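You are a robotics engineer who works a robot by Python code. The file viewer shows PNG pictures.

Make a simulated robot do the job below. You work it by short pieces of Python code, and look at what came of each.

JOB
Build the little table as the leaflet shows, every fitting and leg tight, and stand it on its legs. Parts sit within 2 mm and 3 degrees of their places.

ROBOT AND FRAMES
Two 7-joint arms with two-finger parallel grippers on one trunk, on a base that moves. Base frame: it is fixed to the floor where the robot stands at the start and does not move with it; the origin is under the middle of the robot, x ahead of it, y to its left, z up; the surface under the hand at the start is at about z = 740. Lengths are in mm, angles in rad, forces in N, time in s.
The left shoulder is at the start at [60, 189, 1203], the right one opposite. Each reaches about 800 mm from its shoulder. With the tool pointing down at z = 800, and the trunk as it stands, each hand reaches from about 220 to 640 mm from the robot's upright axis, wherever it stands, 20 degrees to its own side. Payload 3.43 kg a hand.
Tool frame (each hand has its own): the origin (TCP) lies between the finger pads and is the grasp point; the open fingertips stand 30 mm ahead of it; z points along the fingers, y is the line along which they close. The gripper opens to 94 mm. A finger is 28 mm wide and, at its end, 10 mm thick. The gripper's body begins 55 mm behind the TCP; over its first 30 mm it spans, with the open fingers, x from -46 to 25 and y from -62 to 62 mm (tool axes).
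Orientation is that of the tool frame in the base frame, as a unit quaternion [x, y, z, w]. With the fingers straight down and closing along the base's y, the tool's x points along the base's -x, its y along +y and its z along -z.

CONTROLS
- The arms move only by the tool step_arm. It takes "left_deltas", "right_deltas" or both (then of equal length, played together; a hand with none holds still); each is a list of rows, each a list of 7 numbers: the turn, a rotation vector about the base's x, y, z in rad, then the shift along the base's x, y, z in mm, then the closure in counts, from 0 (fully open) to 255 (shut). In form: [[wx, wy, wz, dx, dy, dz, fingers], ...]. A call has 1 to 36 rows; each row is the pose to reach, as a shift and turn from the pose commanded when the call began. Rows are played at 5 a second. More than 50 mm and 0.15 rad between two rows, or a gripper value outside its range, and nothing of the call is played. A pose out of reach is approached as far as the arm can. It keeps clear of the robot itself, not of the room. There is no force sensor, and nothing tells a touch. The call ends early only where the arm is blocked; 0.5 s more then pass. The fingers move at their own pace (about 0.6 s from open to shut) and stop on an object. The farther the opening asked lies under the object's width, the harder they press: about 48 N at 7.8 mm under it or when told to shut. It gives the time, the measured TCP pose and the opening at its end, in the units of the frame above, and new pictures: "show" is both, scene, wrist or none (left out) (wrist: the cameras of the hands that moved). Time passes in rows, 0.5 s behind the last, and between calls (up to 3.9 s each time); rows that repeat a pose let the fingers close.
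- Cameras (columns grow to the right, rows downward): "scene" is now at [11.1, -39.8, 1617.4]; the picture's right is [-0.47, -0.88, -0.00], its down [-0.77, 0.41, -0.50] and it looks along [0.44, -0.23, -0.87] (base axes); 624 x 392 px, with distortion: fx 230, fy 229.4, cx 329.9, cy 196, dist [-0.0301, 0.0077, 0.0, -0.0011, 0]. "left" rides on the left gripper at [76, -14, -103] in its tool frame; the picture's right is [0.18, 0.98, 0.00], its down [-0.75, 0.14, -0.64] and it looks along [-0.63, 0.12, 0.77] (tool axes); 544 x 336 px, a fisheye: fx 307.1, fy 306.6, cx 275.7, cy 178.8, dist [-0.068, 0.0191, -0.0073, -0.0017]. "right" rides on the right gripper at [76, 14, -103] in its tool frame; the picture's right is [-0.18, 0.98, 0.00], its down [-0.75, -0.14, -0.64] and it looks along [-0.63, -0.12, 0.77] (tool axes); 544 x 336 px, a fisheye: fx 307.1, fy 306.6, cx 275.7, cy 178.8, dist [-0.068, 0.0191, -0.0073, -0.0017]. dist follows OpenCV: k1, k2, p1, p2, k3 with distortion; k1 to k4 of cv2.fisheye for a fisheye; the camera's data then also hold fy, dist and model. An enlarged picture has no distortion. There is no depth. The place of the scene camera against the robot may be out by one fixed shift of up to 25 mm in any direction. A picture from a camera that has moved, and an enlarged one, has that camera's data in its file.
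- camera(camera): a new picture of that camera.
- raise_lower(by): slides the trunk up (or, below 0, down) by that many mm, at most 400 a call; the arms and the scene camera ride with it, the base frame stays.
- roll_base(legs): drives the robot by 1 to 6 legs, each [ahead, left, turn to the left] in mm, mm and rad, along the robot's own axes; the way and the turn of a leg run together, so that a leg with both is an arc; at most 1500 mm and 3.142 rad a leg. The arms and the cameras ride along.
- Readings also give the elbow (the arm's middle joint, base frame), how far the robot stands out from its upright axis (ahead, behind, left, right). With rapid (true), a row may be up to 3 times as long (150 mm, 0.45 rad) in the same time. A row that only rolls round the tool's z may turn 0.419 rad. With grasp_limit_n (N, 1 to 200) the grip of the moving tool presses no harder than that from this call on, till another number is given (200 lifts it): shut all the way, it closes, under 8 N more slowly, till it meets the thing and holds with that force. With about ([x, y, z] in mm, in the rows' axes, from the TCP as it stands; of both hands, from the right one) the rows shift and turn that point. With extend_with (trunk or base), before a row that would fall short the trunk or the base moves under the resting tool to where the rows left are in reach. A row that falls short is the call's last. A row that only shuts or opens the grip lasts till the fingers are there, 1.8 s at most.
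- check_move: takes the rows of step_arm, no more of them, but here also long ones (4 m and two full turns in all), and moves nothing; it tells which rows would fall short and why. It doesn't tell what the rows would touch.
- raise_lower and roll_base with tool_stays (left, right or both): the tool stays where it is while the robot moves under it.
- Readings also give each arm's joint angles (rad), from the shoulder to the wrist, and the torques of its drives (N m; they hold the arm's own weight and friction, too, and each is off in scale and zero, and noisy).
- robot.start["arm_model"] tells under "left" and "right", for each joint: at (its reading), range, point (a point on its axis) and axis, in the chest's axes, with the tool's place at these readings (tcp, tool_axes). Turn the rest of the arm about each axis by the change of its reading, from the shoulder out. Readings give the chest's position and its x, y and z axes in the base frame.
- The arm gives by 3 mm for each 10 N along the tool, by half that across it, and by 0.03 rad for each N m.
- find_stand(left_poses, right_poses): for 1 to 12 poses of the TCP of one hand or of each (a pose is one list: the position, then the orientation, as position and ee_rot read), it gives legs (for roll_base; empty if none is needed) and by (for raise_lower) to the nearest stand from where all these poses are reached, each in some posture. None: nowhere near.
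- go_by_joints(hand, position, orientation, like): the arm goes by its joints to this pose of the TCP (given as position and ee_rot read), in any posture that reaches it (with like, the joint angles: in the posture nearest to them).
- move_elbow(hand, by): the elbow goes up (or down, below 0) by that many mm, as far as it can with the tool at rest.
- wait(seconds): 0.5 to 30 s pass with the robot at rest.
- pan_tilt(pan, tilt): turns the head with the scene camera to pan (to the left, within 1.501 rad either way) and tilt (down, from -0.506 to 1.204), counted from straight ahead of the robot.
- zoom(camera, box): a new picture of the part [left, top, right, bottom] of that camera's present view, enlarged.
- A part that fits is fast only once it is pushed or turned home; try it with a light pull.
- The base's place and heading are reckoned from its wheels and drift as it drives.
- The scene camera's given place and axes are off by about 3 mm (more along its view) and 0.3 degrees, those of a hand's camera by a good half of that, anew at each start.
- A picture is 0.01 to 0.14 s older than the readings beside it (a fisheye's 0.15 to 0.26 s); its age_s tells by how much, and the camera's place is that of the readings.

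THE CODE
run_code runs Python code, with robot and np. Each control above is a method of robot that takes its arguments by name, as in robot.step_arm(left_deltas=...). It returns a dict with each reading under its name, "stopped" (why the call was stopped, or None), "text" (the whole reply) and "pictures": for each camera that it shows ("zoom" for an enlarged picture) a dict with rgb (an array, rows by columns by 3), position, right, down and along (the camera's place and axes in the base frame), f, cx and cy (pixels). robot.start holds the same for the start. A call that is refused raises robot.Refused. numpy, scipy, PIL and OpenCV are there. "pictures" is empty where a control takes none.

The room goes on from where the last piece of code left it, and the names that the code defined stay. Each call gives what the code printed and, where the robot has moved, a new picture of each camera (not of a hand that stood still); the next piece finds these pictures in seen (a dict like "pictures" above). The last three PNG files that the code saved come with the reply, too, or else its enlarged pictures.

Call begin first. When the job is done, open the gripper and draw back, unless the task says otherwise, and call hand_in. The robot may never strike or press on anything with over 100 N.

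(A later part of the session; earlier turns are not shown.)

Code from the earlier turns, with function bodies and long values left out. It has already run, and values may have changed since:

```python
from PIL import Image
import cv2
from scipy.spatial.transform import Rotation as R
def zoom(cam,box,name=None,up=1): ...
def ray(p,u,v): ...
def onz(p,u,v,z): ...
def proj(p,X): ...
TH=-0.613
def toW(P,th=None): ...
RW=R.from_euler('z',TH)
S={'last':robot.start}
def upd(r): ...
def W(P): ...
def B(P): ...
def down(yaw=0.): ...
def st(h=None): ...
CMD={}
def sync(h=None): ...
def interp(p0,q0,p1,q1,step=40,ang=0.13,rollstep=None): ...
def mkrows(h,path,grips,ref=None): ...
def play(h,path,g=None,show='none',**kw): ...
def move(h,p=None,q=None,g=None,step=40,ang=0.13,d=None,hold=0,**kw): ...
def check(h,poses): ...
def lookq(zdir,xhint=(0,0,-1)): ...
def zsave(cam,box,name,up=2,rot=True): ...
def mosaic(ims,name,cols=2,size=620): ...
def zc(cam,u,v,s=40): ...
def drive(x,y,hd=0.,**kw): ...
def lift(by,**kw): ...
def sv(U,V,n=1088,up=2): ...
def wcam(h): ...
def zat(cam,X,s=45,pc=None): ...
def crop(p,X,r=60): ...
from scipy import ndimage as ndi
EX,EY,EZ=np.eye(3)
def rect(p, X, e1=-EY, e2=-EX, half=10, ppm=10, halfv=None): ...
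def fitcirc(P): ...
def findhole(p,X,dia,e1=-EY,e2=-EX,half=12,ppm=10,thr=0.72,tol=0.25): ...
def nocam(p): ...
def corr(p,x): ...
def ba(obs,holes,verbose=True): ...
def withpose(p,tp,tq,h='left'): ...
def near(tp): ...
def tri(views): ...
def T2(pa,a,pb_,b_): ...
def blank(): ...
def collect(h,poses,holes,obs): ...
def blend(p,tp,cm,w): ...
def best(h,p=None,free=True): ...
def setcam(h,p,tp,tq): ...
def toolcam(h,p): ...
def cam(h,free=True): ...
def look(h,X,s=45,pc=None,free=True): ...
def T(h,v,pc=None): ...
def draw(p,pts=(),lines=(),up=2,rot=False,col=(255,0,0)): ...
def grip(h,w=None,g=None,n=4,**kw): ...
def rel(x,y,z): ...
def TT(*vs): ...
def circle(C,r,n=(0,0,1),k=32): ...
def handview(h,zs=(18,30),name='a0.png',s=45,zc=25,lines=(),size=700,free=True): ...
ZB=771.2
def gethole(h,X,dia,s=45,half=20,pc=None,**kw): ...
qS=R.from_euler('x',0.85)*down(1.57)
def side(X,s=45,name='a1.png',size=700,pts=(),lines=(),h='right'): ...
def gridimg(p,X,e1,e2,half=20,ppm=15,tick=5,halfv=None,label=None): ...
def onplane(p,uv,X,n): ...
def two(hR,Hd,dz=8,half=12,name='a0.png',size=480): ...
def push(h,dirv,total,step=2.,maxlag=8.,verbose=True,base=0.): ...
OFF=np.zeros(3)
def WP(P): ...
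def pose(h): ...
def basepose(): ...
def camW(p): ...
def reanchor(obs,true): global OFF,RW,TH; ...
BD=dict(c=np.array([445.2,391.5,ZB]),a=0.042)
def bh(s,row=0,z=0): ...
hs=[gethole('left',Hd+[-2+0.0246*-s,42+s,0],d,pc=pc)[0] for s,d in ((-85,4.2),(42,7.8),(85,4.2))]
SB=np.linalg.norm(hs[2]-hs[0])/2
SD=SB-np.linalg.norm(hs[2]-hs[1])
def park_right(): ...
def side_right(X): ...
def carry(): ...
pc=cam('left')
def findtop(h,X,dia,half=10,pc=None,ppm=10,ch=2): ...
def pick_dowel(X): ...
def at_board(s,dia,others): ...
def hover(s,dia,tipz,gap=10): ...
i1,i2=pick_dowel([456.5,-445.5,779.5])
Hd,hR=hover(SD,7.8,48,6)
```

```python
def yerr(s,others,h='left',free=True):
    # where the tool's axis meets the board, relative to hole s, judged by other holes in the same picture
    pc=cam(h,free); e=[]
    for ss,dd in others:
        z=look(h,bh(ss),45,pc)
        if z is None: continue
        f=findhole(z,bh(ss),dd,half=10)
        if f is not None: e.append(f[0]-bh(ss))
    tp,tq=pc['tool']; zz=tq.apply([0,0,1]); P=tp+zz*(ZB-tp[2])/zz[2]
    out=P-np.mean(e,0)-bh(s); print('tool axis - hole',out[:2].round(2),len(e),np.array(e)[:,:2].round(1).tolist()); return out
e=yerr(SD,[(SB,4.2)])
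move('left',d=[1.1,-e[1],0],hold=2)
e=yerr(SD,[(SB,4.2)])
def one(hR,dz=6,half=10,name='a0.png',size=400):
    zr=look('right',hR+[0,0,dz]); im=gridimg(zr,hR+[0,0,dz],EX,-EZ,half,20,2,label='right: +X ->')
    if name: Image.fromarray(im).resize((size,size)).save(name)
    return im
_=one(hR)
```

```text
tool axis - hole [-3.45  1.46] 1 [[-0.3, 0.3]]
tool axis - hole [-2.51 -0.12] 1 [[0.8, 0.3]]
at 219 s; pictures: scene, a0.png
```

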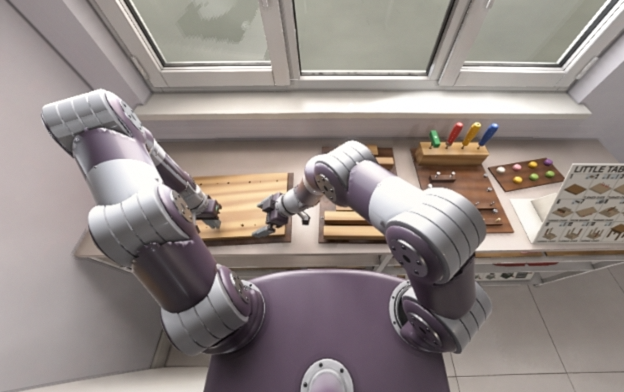

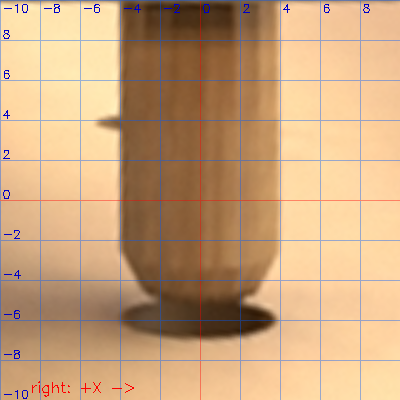

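```python
def seat_dowel(Hd,hR):
    z0=CMD['left'][0][2]
    l=push('left',[0,0,-1],8,step=2,maxlag=4.5,verbose=False); print(np.round(l,1))
    if l[-1]>4.5: print('did not enter'); return False
    l=push('left',[0,0,-1],12,step=3,maxlag=9,verbose=False); print(np.round(l,1))
    move('left',d=[0,0,max(0,l[-1]-0.5)],step=3,hold=1)
    P=CMD['left'][0].copy()
    grip('left',25); move('left',[P[0],P[1],ZB+60],step=15); grip('left',g=255)
    move('left',[P[0],P[1]+3,ZB+50],step=10)
    move('left',[P[0],P[1]+3,ZB+44-5],step=4)
    l=push('left',[0,0,-1],12,step=3,maxlag=14.5,verbose=False); print(np.round(l,1),pose('left')[0][2]-30-ZB)
    move('left',d=[0,0,50],step=10,hold=1)
    one(hR,dz=8); return True
seat_dowel(Hd,hR)
```

```text
[-1.1 -0.1 -0.5  1.7]
[1.5 3.5 5.5 6.2]
[ 9.8  9.9 13.8 16.8] 13.799999999999955
at 232 s; pictures: scene, left, a0.png
```

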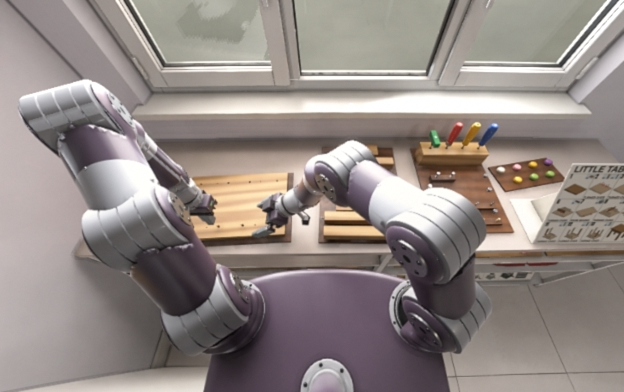

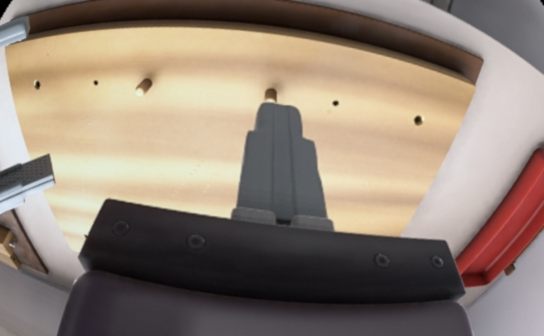

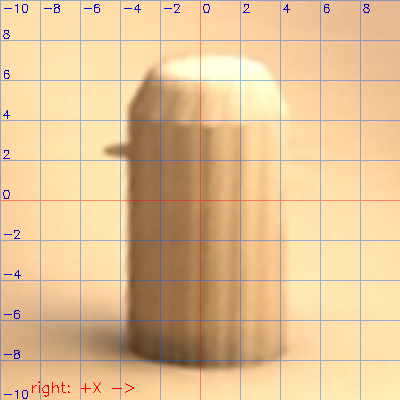

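```python
def at_tray(look_at=(470,-430,860)):
    carry(); park_right(); drive(60,-600,0)
    move('left',look_at,down(0),g=0,hold=2)
    pc=cam('left'); ob=[];tr=[]
    for X in TRAYH:
        sh=ob[0]-tr[0] if ob else 0
        f=gethole('left',np.array(X)+sh,9.4,pc=pc,thr=0.6,half=22 if not ob else 12,s=60)[0]
        if f is not None: ob.append(f); tr.append(np.array(X))
    print(len(ob),'tray holes'); 
    if ob: reanchor(ob,tr)
TRAYH=[[457.,-389.2,762],[457.3,-449.1,762]]
at_tray()
def pre_bolt(X,ztcp=804):
    move('left',[X[0]+5,X[1],X[2]+55],down(0),g=(94-26)/94*255,hold=2)
    P,im=findtop('left',X,6.3); print('top',P)
    move('left',[P[0],P[1],P[2]+40],step=15); move('left',[P[0],P[1],ztcp],step=15,hold=2)
    z=handview('left',(ztcp-X[2],),name=None,zc=20,lines=[circle(T('left',[0,0,ztcp-X[2]]),3.2)])
    mosaic([im,z['im']],'a0.png',size=500)
pre_bolt([521.6,-388.7,788.2]); st('left')
```

```text
2 tray holes
reanchor: angle 0.0050 shift [ 0.1 -5.1] res 0.04 base [  66.25 -601.52    0.01]
top [ 522.35 -389.35  788.2 ]
left p [ 523.3 -386.6  801.6] x [-1.0, 0.001, 0.001] z [-0.001, 0.002, -1.0] grip 25.9 j [0.051, 0.887, 0.218, 1.71, -0.005, 0.328, -0.056]
at 252 s; pictures: scene, right, left, a0.png
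```

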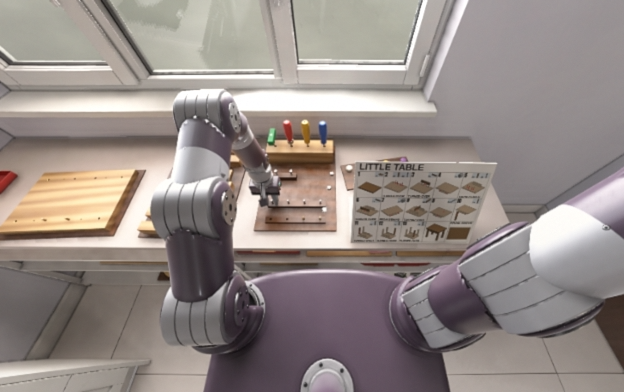

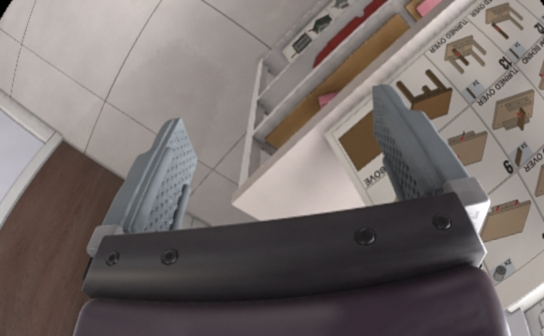

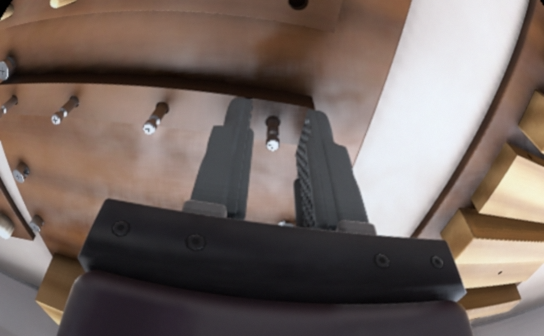

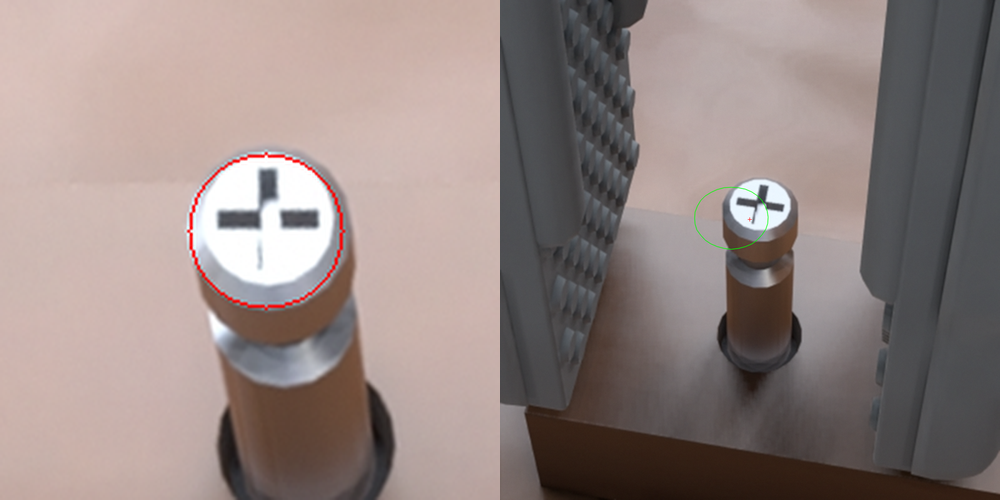

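```python
def take(h='left',up=30,**kw):
    w=grip(h,g=255,n=5,**kw); print('width',w)
    move(h,d=[0,0,up],step=8); move(h,d=[0,0,100-up]); return w
move('left',d=[0.4,-0.8,0],hold=1)
take()
at_board(-SB,4.2,[(SB,4.2)])
Hd,hR=hover(-SB,4.2,56,12)
_=two(hR if hR is not None else Hd,Hd,dz=18,half=24,size=600)
```

```text
width 4.5
2 holes
reanchor: angle -0.0074 shift [ 5.3 -2.8] res 0.78 base [75.21 60.8   0.01]
hole [447.84 305.74 771.2 ] right sees [446.47 305.74 767.54]
at 271 s; pictures: scene, right, left, a0.png
```

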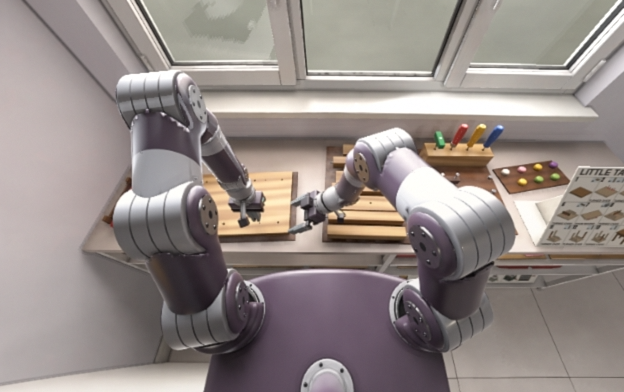

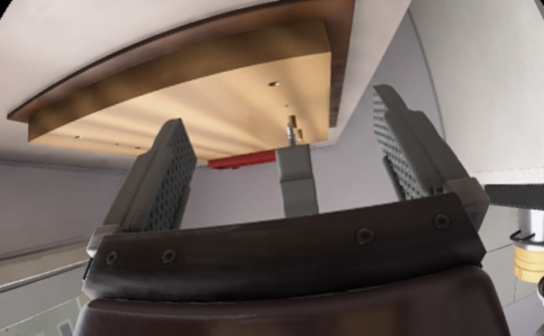

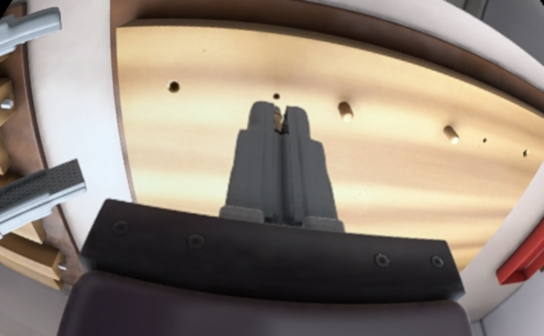

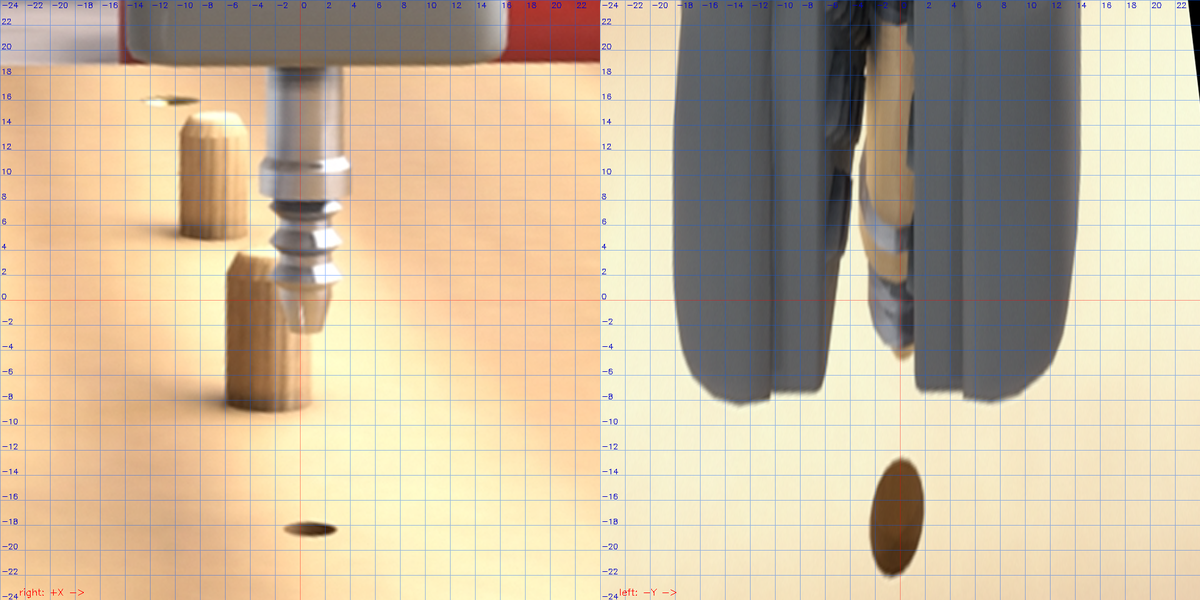

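```python
ims=[]
P0=CMD['left'][0].copy()
def roll(h,ang,about=(0,0,0),d=(0,0,0),step=0.13,hold=0,**kw):
    # roll about the tool's z (positive = clockwise seen along the tool) through the tool point 'about'
    p0,q0=CMD[h]; n=max(1,int(np.ceil(abs(ang)/step))); c=p0+q0.apply(about); path=[]
    for t in np.arange(1,n+1)/n:
        q=q0*R.from_euler('z',ang*t); path.append((c+np.array(d)*t-q.apply(about),q))
    return play(h,path+[path[-1]]*hold,**kw)
for a in (1.57,-1.57,-1.57,-1.5):
    r=roll('left',a,step=0.3,hold=2); print(r['left_joint angles'],pose('left')[0]-P0)
    zr=look('right',hR+[0,0,18]); ims.append(gridimg(zr,hR+[0,0,16],EX,-EZ,8,20,2,halfv=19))
mosaic(ims,'a0.png',4,300)
```

```text
[0.164, 0.59, 0.365, 2.023, -0.009, 0.162, -1.731] [ 0.17 -1.31 -1.  ]
[0.168, 0.572, 0.393, 2.012, 0.019, 0.161, -0.194] [-0.38 -1.2  -0.9 ]
[0.166, 0.59, 0.393, 2.0, 0.017, 0.161, 1.379] [-0.52 -1.89 -0.6 ]
[0.166, 0.579, 0.415, 1.986, 0.023, 0.161, 2.875] [ 1.17 -1.    0.  ]
at 278 s; pictures: scene, left, a0.png
```

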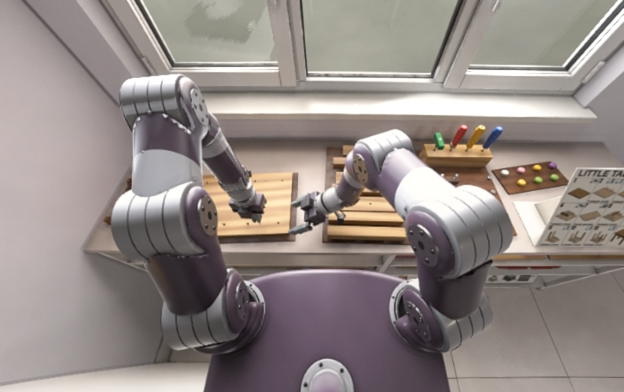

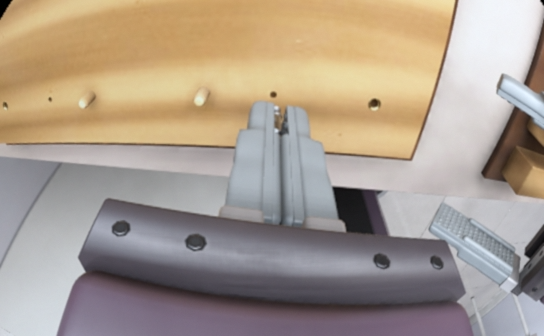

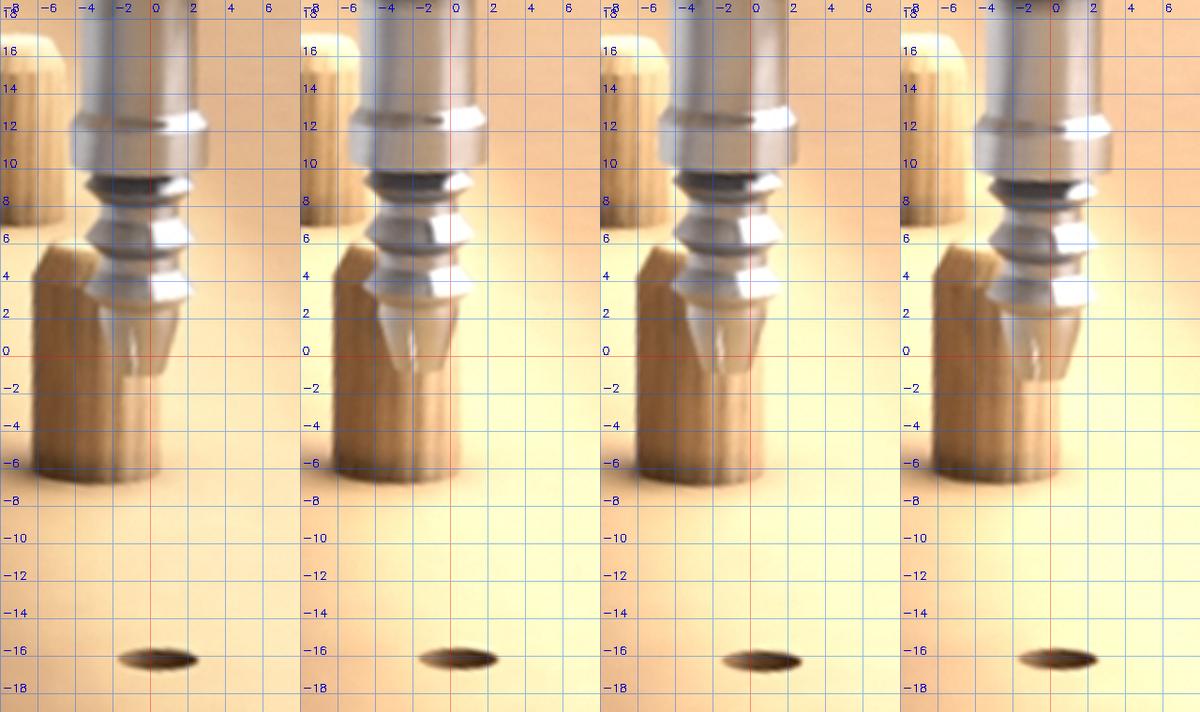

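```python
move('left',d=[0.8,0.5,-9],step=4,hold=2)
def two(hR,Hd,dz=6,half=10,name='a0.png',size=400):
    zr=look('right',hR+[0,0,dz]); zl=look('left',Hd+[0,0,dz],free=False)
    mosaic([gridimg(zr,hR+[0,0,dz],EX,-EZ,half,20,2,label='right: +X ->'),gridimg(zl,Hd+[0,0,dz],-EY,-EZ,half,20,2,label='left: -Y ->')],name,size=size)
    return zr,zl
_=two(hR,Hd); e=yerr(-SB,[(-SB,4.2),(SB,4.2)])
```

```text
tool axis - hole [ 0.22 -0.68] 1 [[-1.1, -0.4]]
at 279 s; pictures: scene, left, a0.png
```

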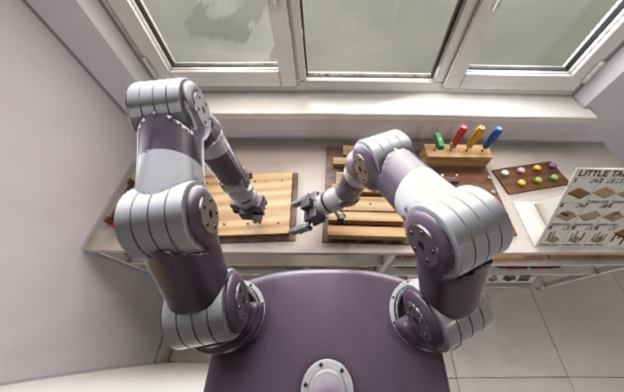

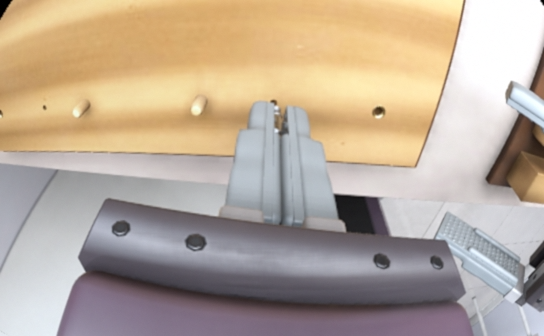

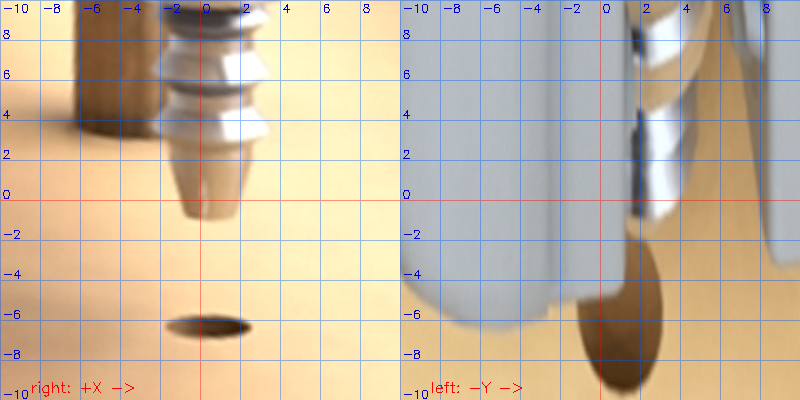

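```python
move('left',d=[0,0.9,-3],hold=1)
push('left',[0,0,-1],8,step=2,maxlag=3)
_=one(hR)
```

```text
cmd [448.6 307.1 825.2] lag 0.7 err [-1.6 -2.3  0.7] rot [-6.  0. -6.] tq [-0.59, -9.89, -7.5, -1.33] 4.5
cmd [448.6 307.1 823.2] lag -0.5 err [-0.5 -2.3 -0.5] rot [-6.  0. -6.] tq [-0.79, -9.36, -7.7, -1.42] 4.5
cmd [448.6 307.1 821.2] lag -0.0 err [ 0.2 -0.6  0. ] rot [-4.  1. -4.] tq [-1.29, -9.49, -6.77, -1.17] 4.5
cmd [448.6 307.1 819.2] lag 2.1 err [-0.5 -1.2  2.1] rot [2. 1. 5.] tq [-1.37, -8.53, -6.3, -1.27] 4.5
at 282 s; pictures: scene, left, a0.png
```

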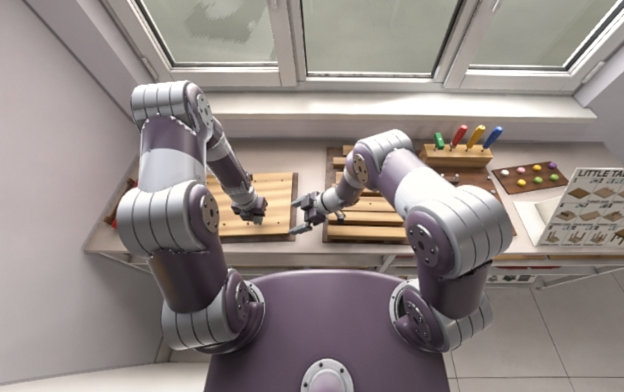

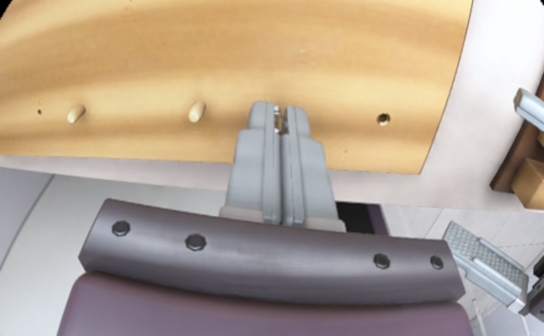

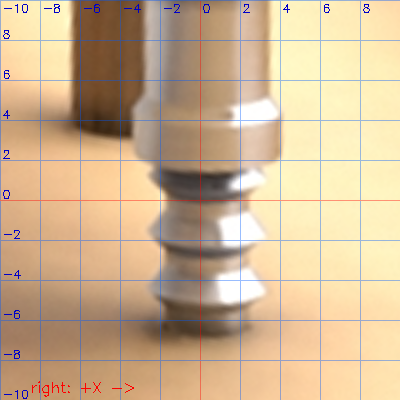

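```python
def rep(h):
    r=S['last']; e=pose(h)[0]-CMD[h][0]; rv=(CMD[h][1].inv()*pose(h)[1]).as_rotvec()
    print('p',pose(h)[0].round(1),'err',e.round(1),'rot(tool)',(rv*1000).round(0),'j7',r[h+'_joint angles'][6],'tq7',r[h+'_joint torques'][6],'w',r[h+'_grip_width'])
ims=[]
for i in range(4):
    r=roll('left',1.42,d=[0,0,-0.65],step=0.2); rep('left')
    ims.append(one(hR,name=None))
    if r['stopped']: break
mosaic(ims,'a0.png',4,300)
```

```text
p [449.1 305.4 820.1] err [ 0.4 -1.8  1.5] rot(tool) [ 0.  0. -9.] j7 1.492 tq7 -0.01 w 4.5
p [447.9 305.5 819.3] err [-0.8 -1.6  1.4] rot(tool) [-2.  0. -5.] j7 0.086 tq7 -0.12 w 4.5
p [447.9 305.5 818.5] err [-0.7 -1.7  1.2] rot(tool) [-6.  1. -2.] j7 -1.347 tq7 -0.31 w 4.5
p [448.3 305.7 819. ] err [-0.4 -1.5  2.4] rot(tool) [-2.  2. -3.] j7 -2.789 tq7 -0.1 w 4.5
at 290 s; pictures: scene, left, a0.png
```

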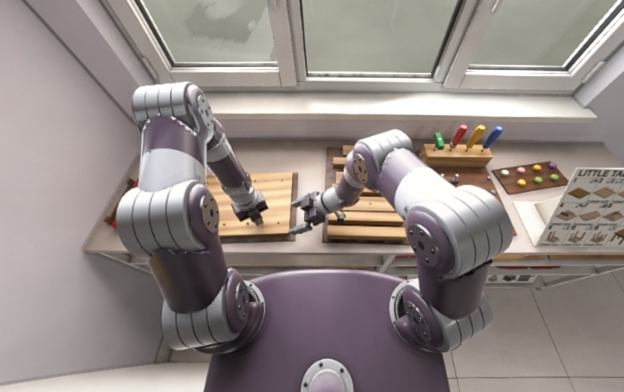

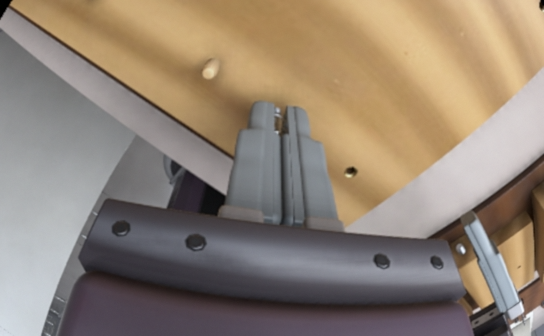

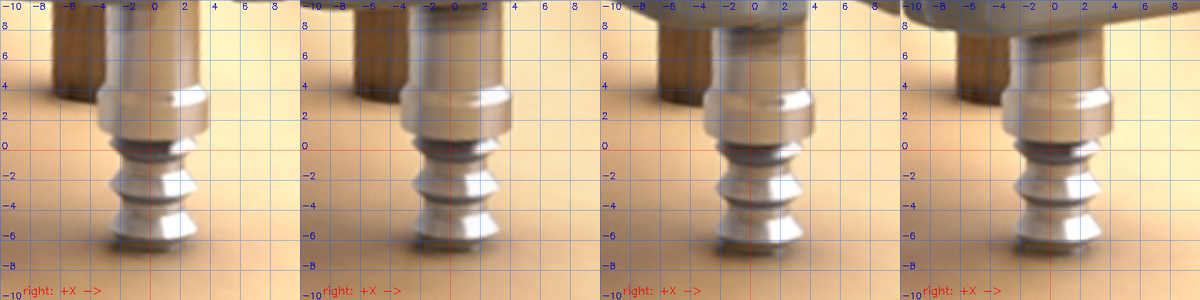

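```python
ims=[]
move('left',d=[0,-0.5,2],hold=1); rep('left'); ims.append(one(hR,name=None))
move('left',d=[0,0,2.5],hold=2); rep('left'); ims.append(one(hR,name=None))
move('left',d=[0,0,-2.5],hold=1); rep('left'); ims.append(one(hR,name=None))
mosaic(ims,'a0.png',4,300)
```

```text
p [448.3 305.7 818.8] err [-0.4 -1.   0.2] rot(tool) [-0.  0. -3.] j7 -2.78 tq7 -0.1 w 4.5
p [448.2 305.6 819.1] err [-0.5 -1.  -2. ] rot(tool) [-0.  0. -3.] j7 -2.775 tq7 -0.01 w 4.5
p [446.9 305.9 817.1] err [-1.7 -0.8 -1.5] rot(tool) [ 0.  2. -3.] j7 -2.777 tq7 -0.09 w 4.5
at 292 s; pictures: scene, a0.png
```

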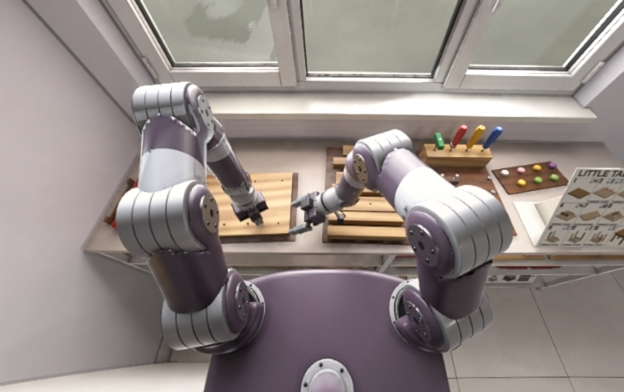

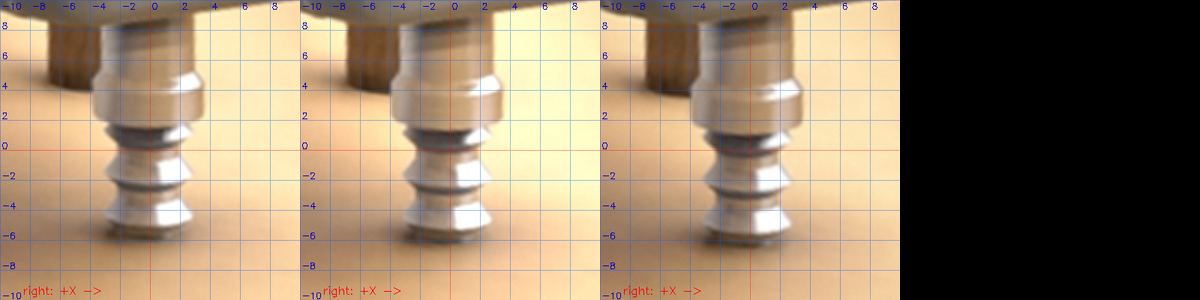

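```python
grip('left',25); move('left',d=[0,0,45],step=15)
roll('left',-2.6,step=0.4); move('left',q=down(0),hold=1)
a=one(hR,dz=18,half=22,name=None)
top=Hd+[0,0,34]
z=look('left',top); b_=gridimg(z,top,-EY,-EX,10,20,2)
mosaic([a,b_],'a1.png',size=450)
at_tray()
pre_bolt([521.9,-448.5,788.2]); st('left')
```

```text
2 tray holes
reanchor: angle 0.0048 shift [ 9.5 -2.1] res 0.02 base [  67.65 -601.95    0.01]
top [ 522.15 -449.15  788.2 ]
left p [ 521.2 -451.7  803.7] x [-1.0, -0.001, -0.001] z [0.001, 0.004, -1.0] grip 26.4 j [-0.106, 0.819, 0.365, 1.616, -0.009, 0.344, 0.11]
at 313 s; pictures: scene, right, left, a1.png, a0.png
```

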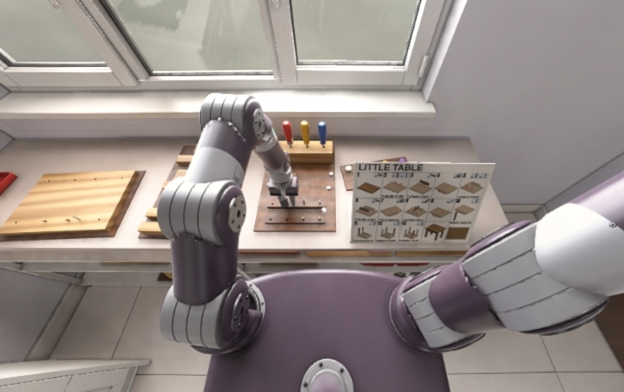

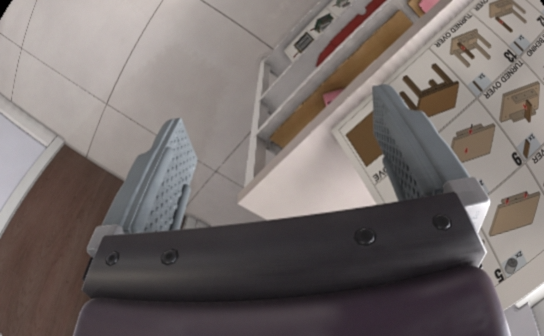

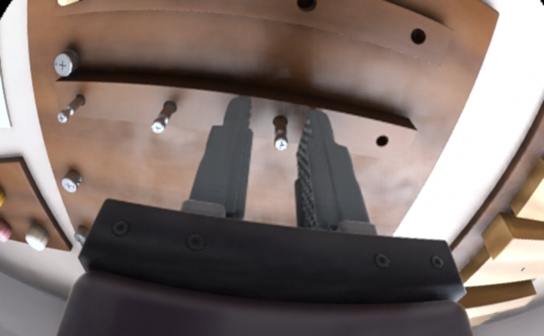

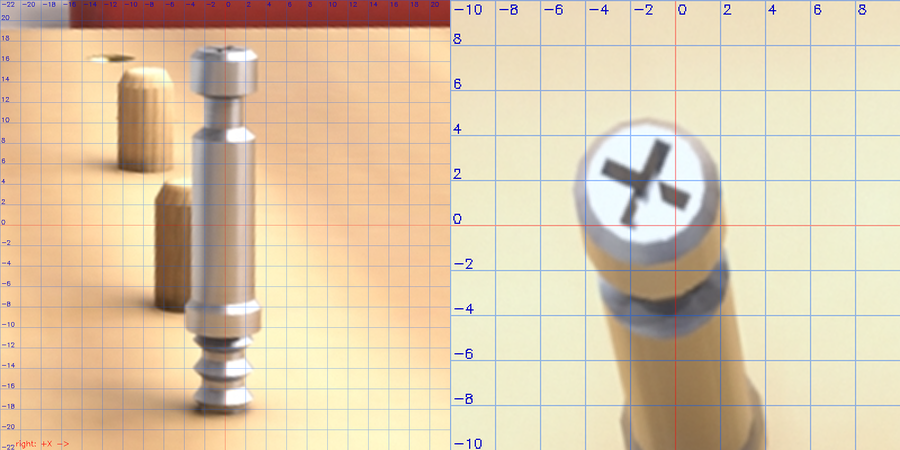

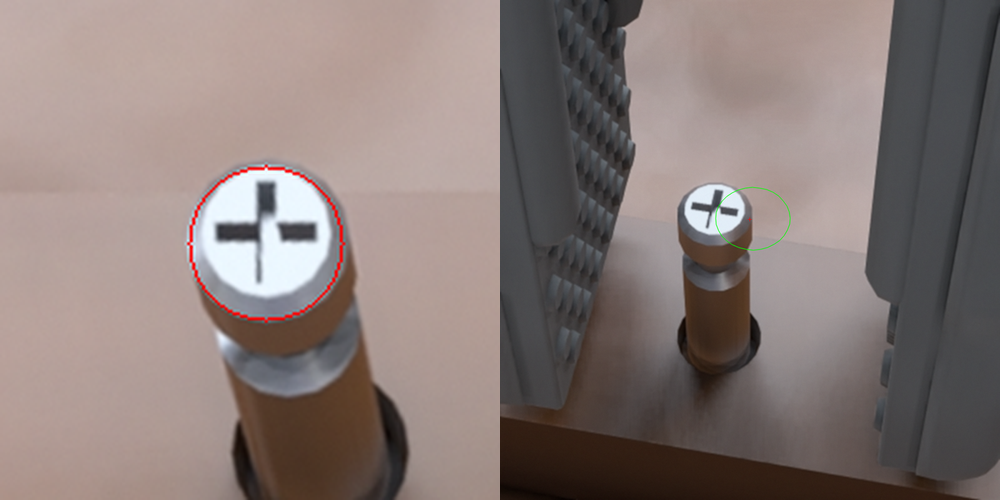

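```python
def centre_on(X,dia,bias=(0,0),h='left',tol=0.45,n=5,**kw):
    X=np.array(X,float)
    for i in range(n):
        pc=cam(h); P,im=findtop(h,X,dia,pc=pc,**kw)
        tp,tq=pc['tool']; zz=tq.apply([0,0,1]); A=tp+zz*(X[2]-tp[2])/zz[2]
        e=(P-A); e[:2]+=bias; e[2]=0; print('centre err',e[:2].round(2))
        if np.abs(e).max()<tol: break
        move(h,d=e*0.9,hold=1); X=P
    return im
centre_on([522,-449,788.2],6.3,bias=(0.5,0))
take()
at_board(SB,4.2,[])
Hd,hR=hover(SB,4.2,52,14)
roll('left',-3.3,step=0.4,hold=2); st('left')
move('left',d=[0,0,-8],step=4,hold=2)
_=two(hR if hR is not None else Hd,Hd)
```

```text
centre err [0.69 2.7 ]
centre err [0.94 1.86]
centre err [0.09 0.09]
width 4.6
1 holes
reanchor: angle 0.0000 shift [ 4.4 -3.3] res 0.0 base [78.24 59.97  0.01]
hole [441.59 476.67 771.2 ] right sees None
left p [441.  475.3 837. ] x [0.988, 0.156, -0.002] z [-0.001, -0.003, -1.0] grip 4.6 j [0.613, 0.642, 0.438, 1.707, -0.002, 0.356, 2.672]
at 339 s; pictures: scene, right, left, a0.png
```

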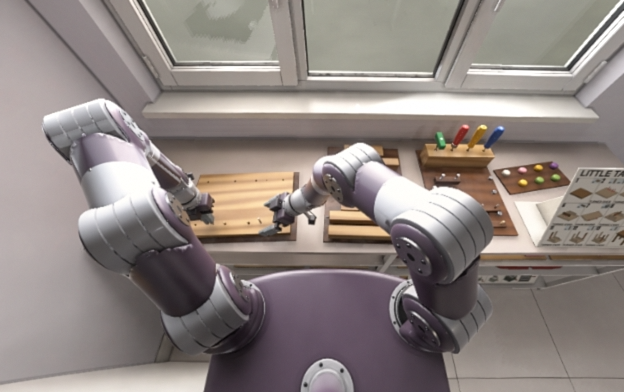

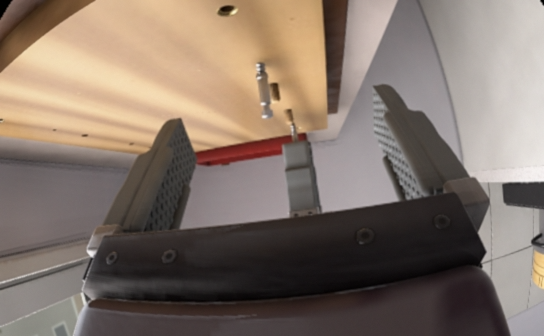

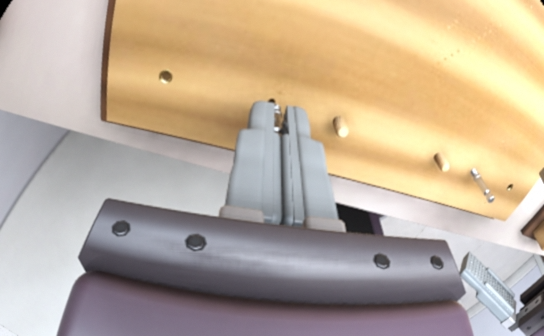

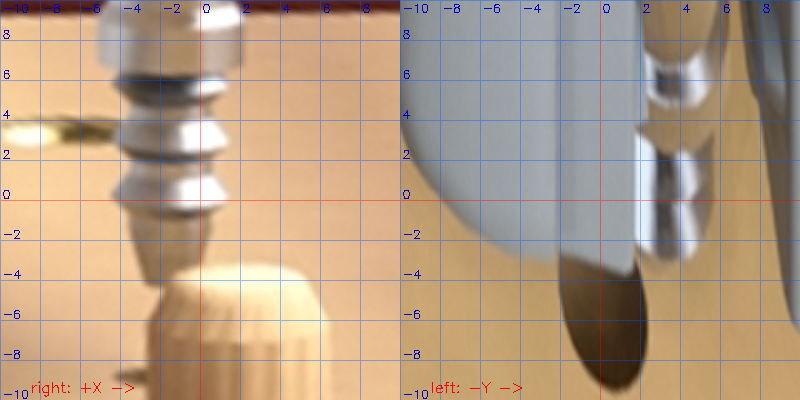

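```python
move('right',d=[-22,0,0],hold=1)
move('left',d=[0,2.7,0],hold=2)
def rhole(Hd,dia):
    zr=look('right',Hd); f=findhole(zr,Hd,dia,half=25,tol=0.45)
    return None if f is None else onplane(zr,proj(zr,f[0])[0],Hd,EY)
hR=rhole(Hd,4.2); print(hR)
if hR is None: hR=Hd+[-1.5,0,-3]
_=two(hR,Hd)
```

```text
[440.6  476.67 767.77]
at 341 s; pictures: scene, right, a0.png
```

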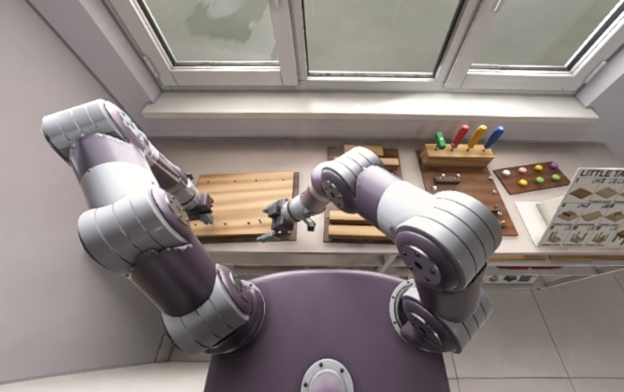

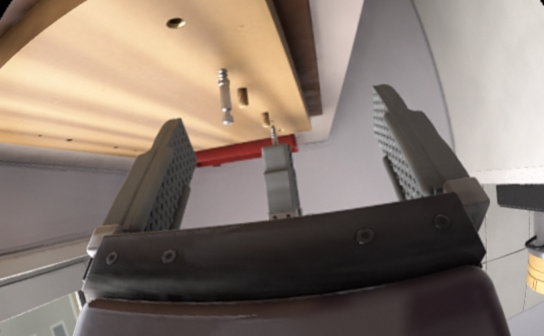

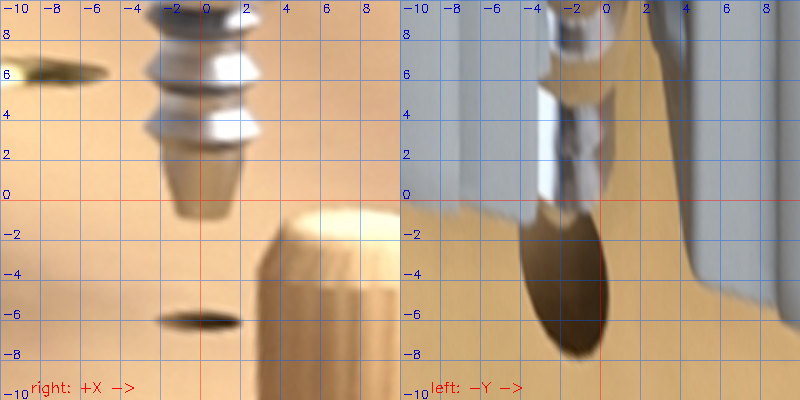

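```python
def start_bolt(hR,gap=5):
    move('left',d=[0,0,-(gap-2)],hold=1)
    push('left',[0,0,-1],7,step=2.4,maxlag=3,verbose=False); rep('left')
    ims=[one(hR,name=None)]
    for i in range(2):
        r=roll('left',1.6,d=[0,0,-0.6],step=0.2); rep('left')
        ims.append(one(hR,name=None))
    move('left',d=[0,0,4.5],hold=2); rep('left'); ims.append(one(hR,name=None))
    move('left',d=[0,0,-2.5],hold=1)
    mosaic(ims,'a0.png',4,300)
start_bolt(hR)
```

```text
p [443.5 477.2 824.1] err [ 1.9 -2.2  4.9] rot(tool) [-5. -3. -2.] j7 2.667 tq7 0.13 w 4.6
p [442.8 478.4 825.1] err [ 1.2 -1.   6.5] rot(tool) [ 9. -6. -8.] j7 1.08 tq7 0.02 w 4.6
p [442.7 478.5 825. ] err [ 1.1 -0.9  7. ] rot(tool) [ 4. -7. -3.] j7 -0.552 tq7 0.07 w 4.6
p [442.3 478.5 825.1] err [ 0.8 -0.9  2.6] rot(tool) [ 2. -9. -1.] j7 -0.552 tq7 0.0 w 4.6
at 348 s; pictures: scene, left, a0.png
```

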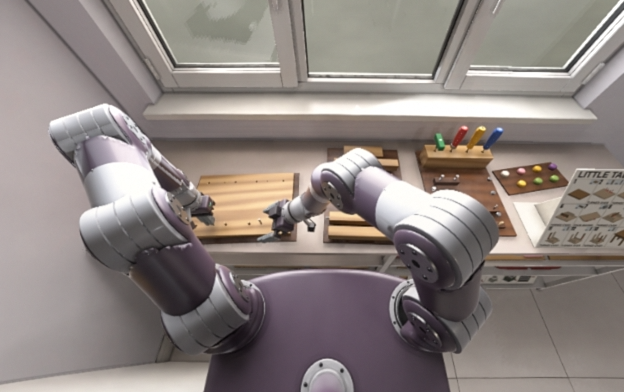

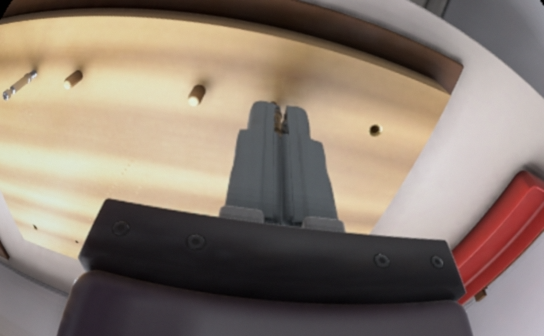

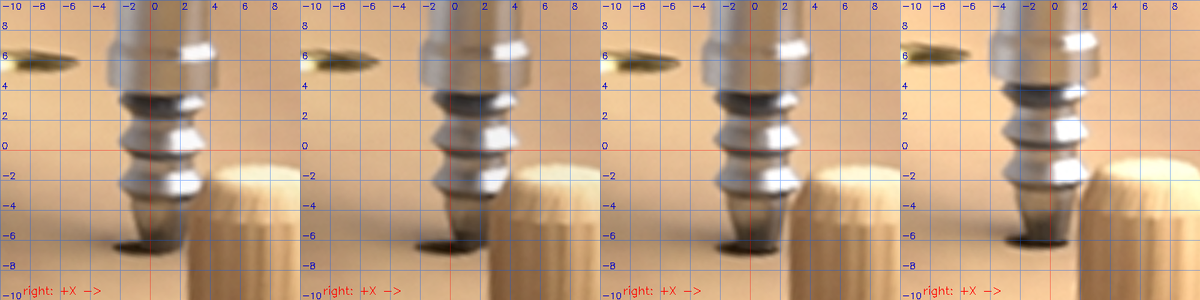

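```python
p=CMD['left'][0]; move('left',[p[0],p[1],829.5],hold=1)
roll('left',-3.05,step=0.4,hold=2); rep('left')
_=two(hR,Hd)
```

```text
p [440.9 478.2 829.7] err [-0.7 -1.1  0.2] rot(tool) [-6.  2.  3.] j7 2.499 tq7 -0.05 w 4.6
at 351 s; pictures: scene, left, a0.png
```

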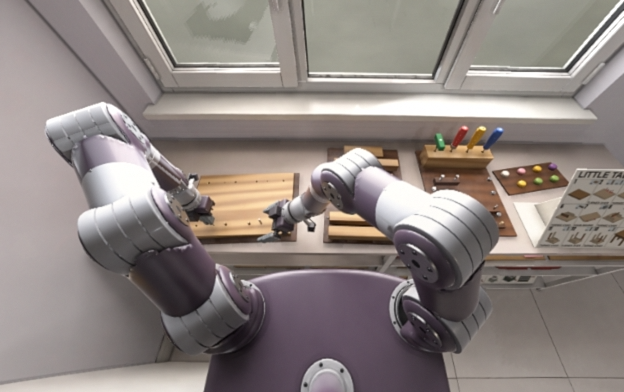

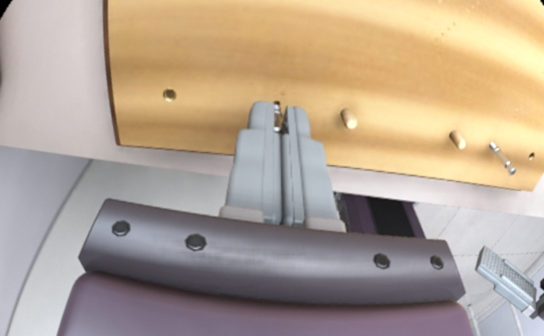

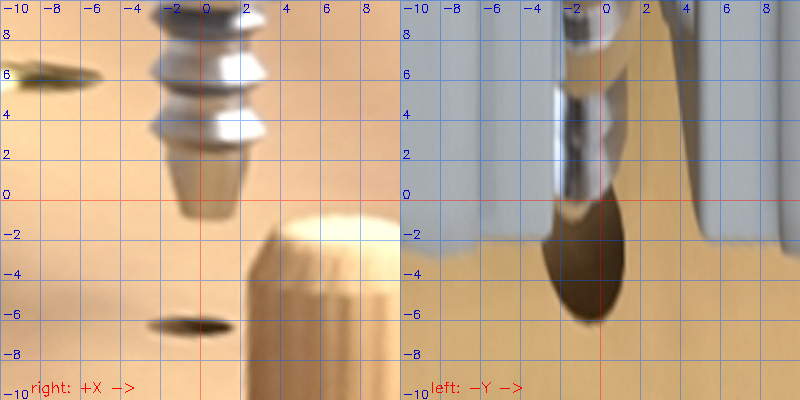

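```python
move('left',d=[-0.9,-0.6,-4.3],step=1.5,hold=2); rep('left')
_=two(hR,Hd,dz=3,half=7)
```

```text
p [441.4 477.8 826.1] err [ 0.7 -1.   0.9] rot(tool) [-3.  3. -3.] j7 2.508 tq7 -0.02 w 4.6
at 352 s; pictures: scene, left, a0.png
```

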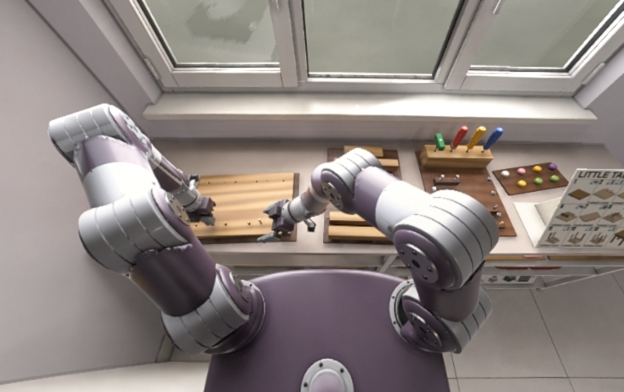

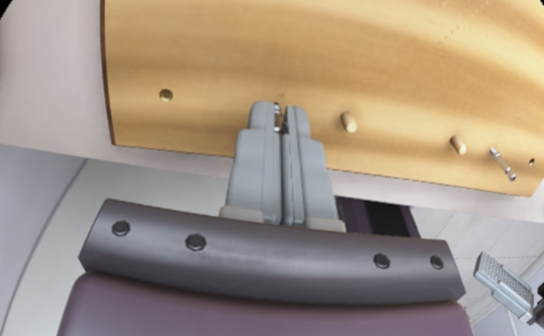

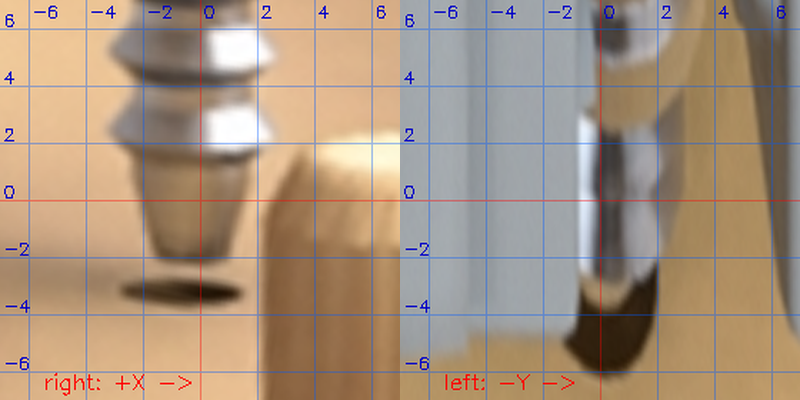

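```python
move('left',d=[-0.3,0,-5.2],step=1.3,hold=1); rep('left')
_=one(hR,dz=5,half=8,size=320)
```

```text
p [441.1 477.8 820.7] err [ 0.7 -0.9  0.7] rot(tool) [-6.  2. -1.] j7 2.501 tq7 0.02 w 4.6
at 353 s; pictures: scene, left, a0.png
```

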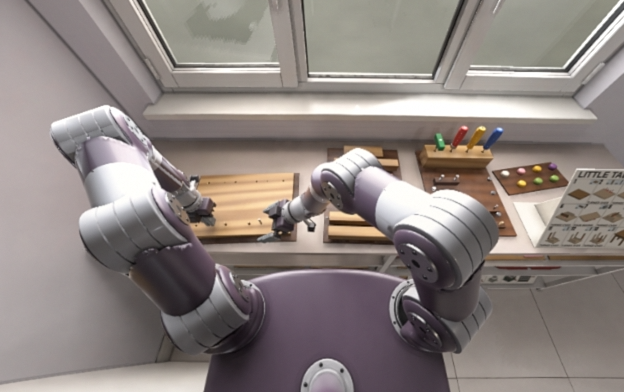

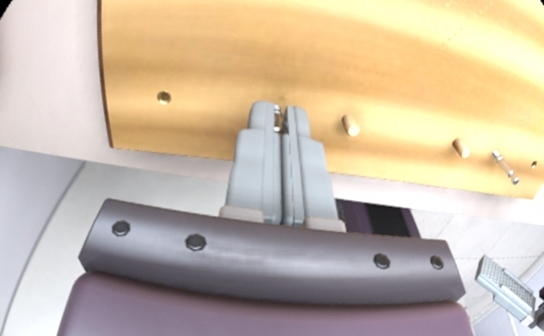

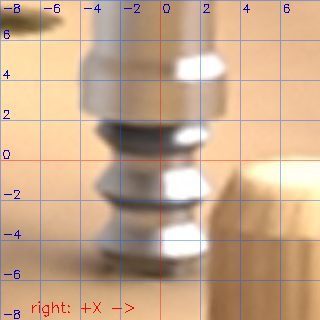

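```python
def start_turn(hR):
    move('left',d=[0,0,-1.2]); ims=[]
    for i in range(2):
        r=roll('left',1.55,d=[0,0,-0.5],step=0.2); rep('left')
    ims.append(one(hR,name=None))
    lag=pose('left')[0][2]-CMD['left'][0][2]
    move('left',d=[0,0,lag+2.2],hold=2); rep('left'); ims.append(one(hR,name=None))
    move('left',d=[0,0,-2.2],hold=1)
    grip('left',25); move('left',d=[0,0,45],step=15); move('left',q=down(0),hold=1)
    ims.append(one(hR,dz=18,half=22,name=None))
    mosaic(ims,'a1.png',3,300)
start_turn(hR)
at_tray()
move('left',[600,-470,960],down(0))
move('left',[610,-470,960],R.from_euler('y',-0.55)*down(0),hold=2)
pc=cam('left'); zA=look('left',[790,-470,880],150,pc); draw(zA,rot=True).save('a0.png')
```

```text
p [441.  478.  821.5] err [ 0.6 -0.8  3.2] rot(tool) [ 4.  0. -7.] j7 0.963 tq7 -0.08 w 4.6
p [441.7 477.2 819. ] err [ 1.3 -1.6  1.2] rot(tool) [ 3. -3. -9.] j7 -0.586 tq7 0.05 w 4.6
p [441.2 477.1 819.4] err [ 0.8 -1.7 -1.8] rot(tool) [ 3.  3. -3.] j7 -0.593 tq7 -0.08 w 4.6
2 tray holes
reanchor: angle -0.0014 shift [-1.9  1.1] res 0.27 base [  57.9  -591.25   -0.  ]
at 381 s; pictures: scene, right, left, a1.png, a0.png
```

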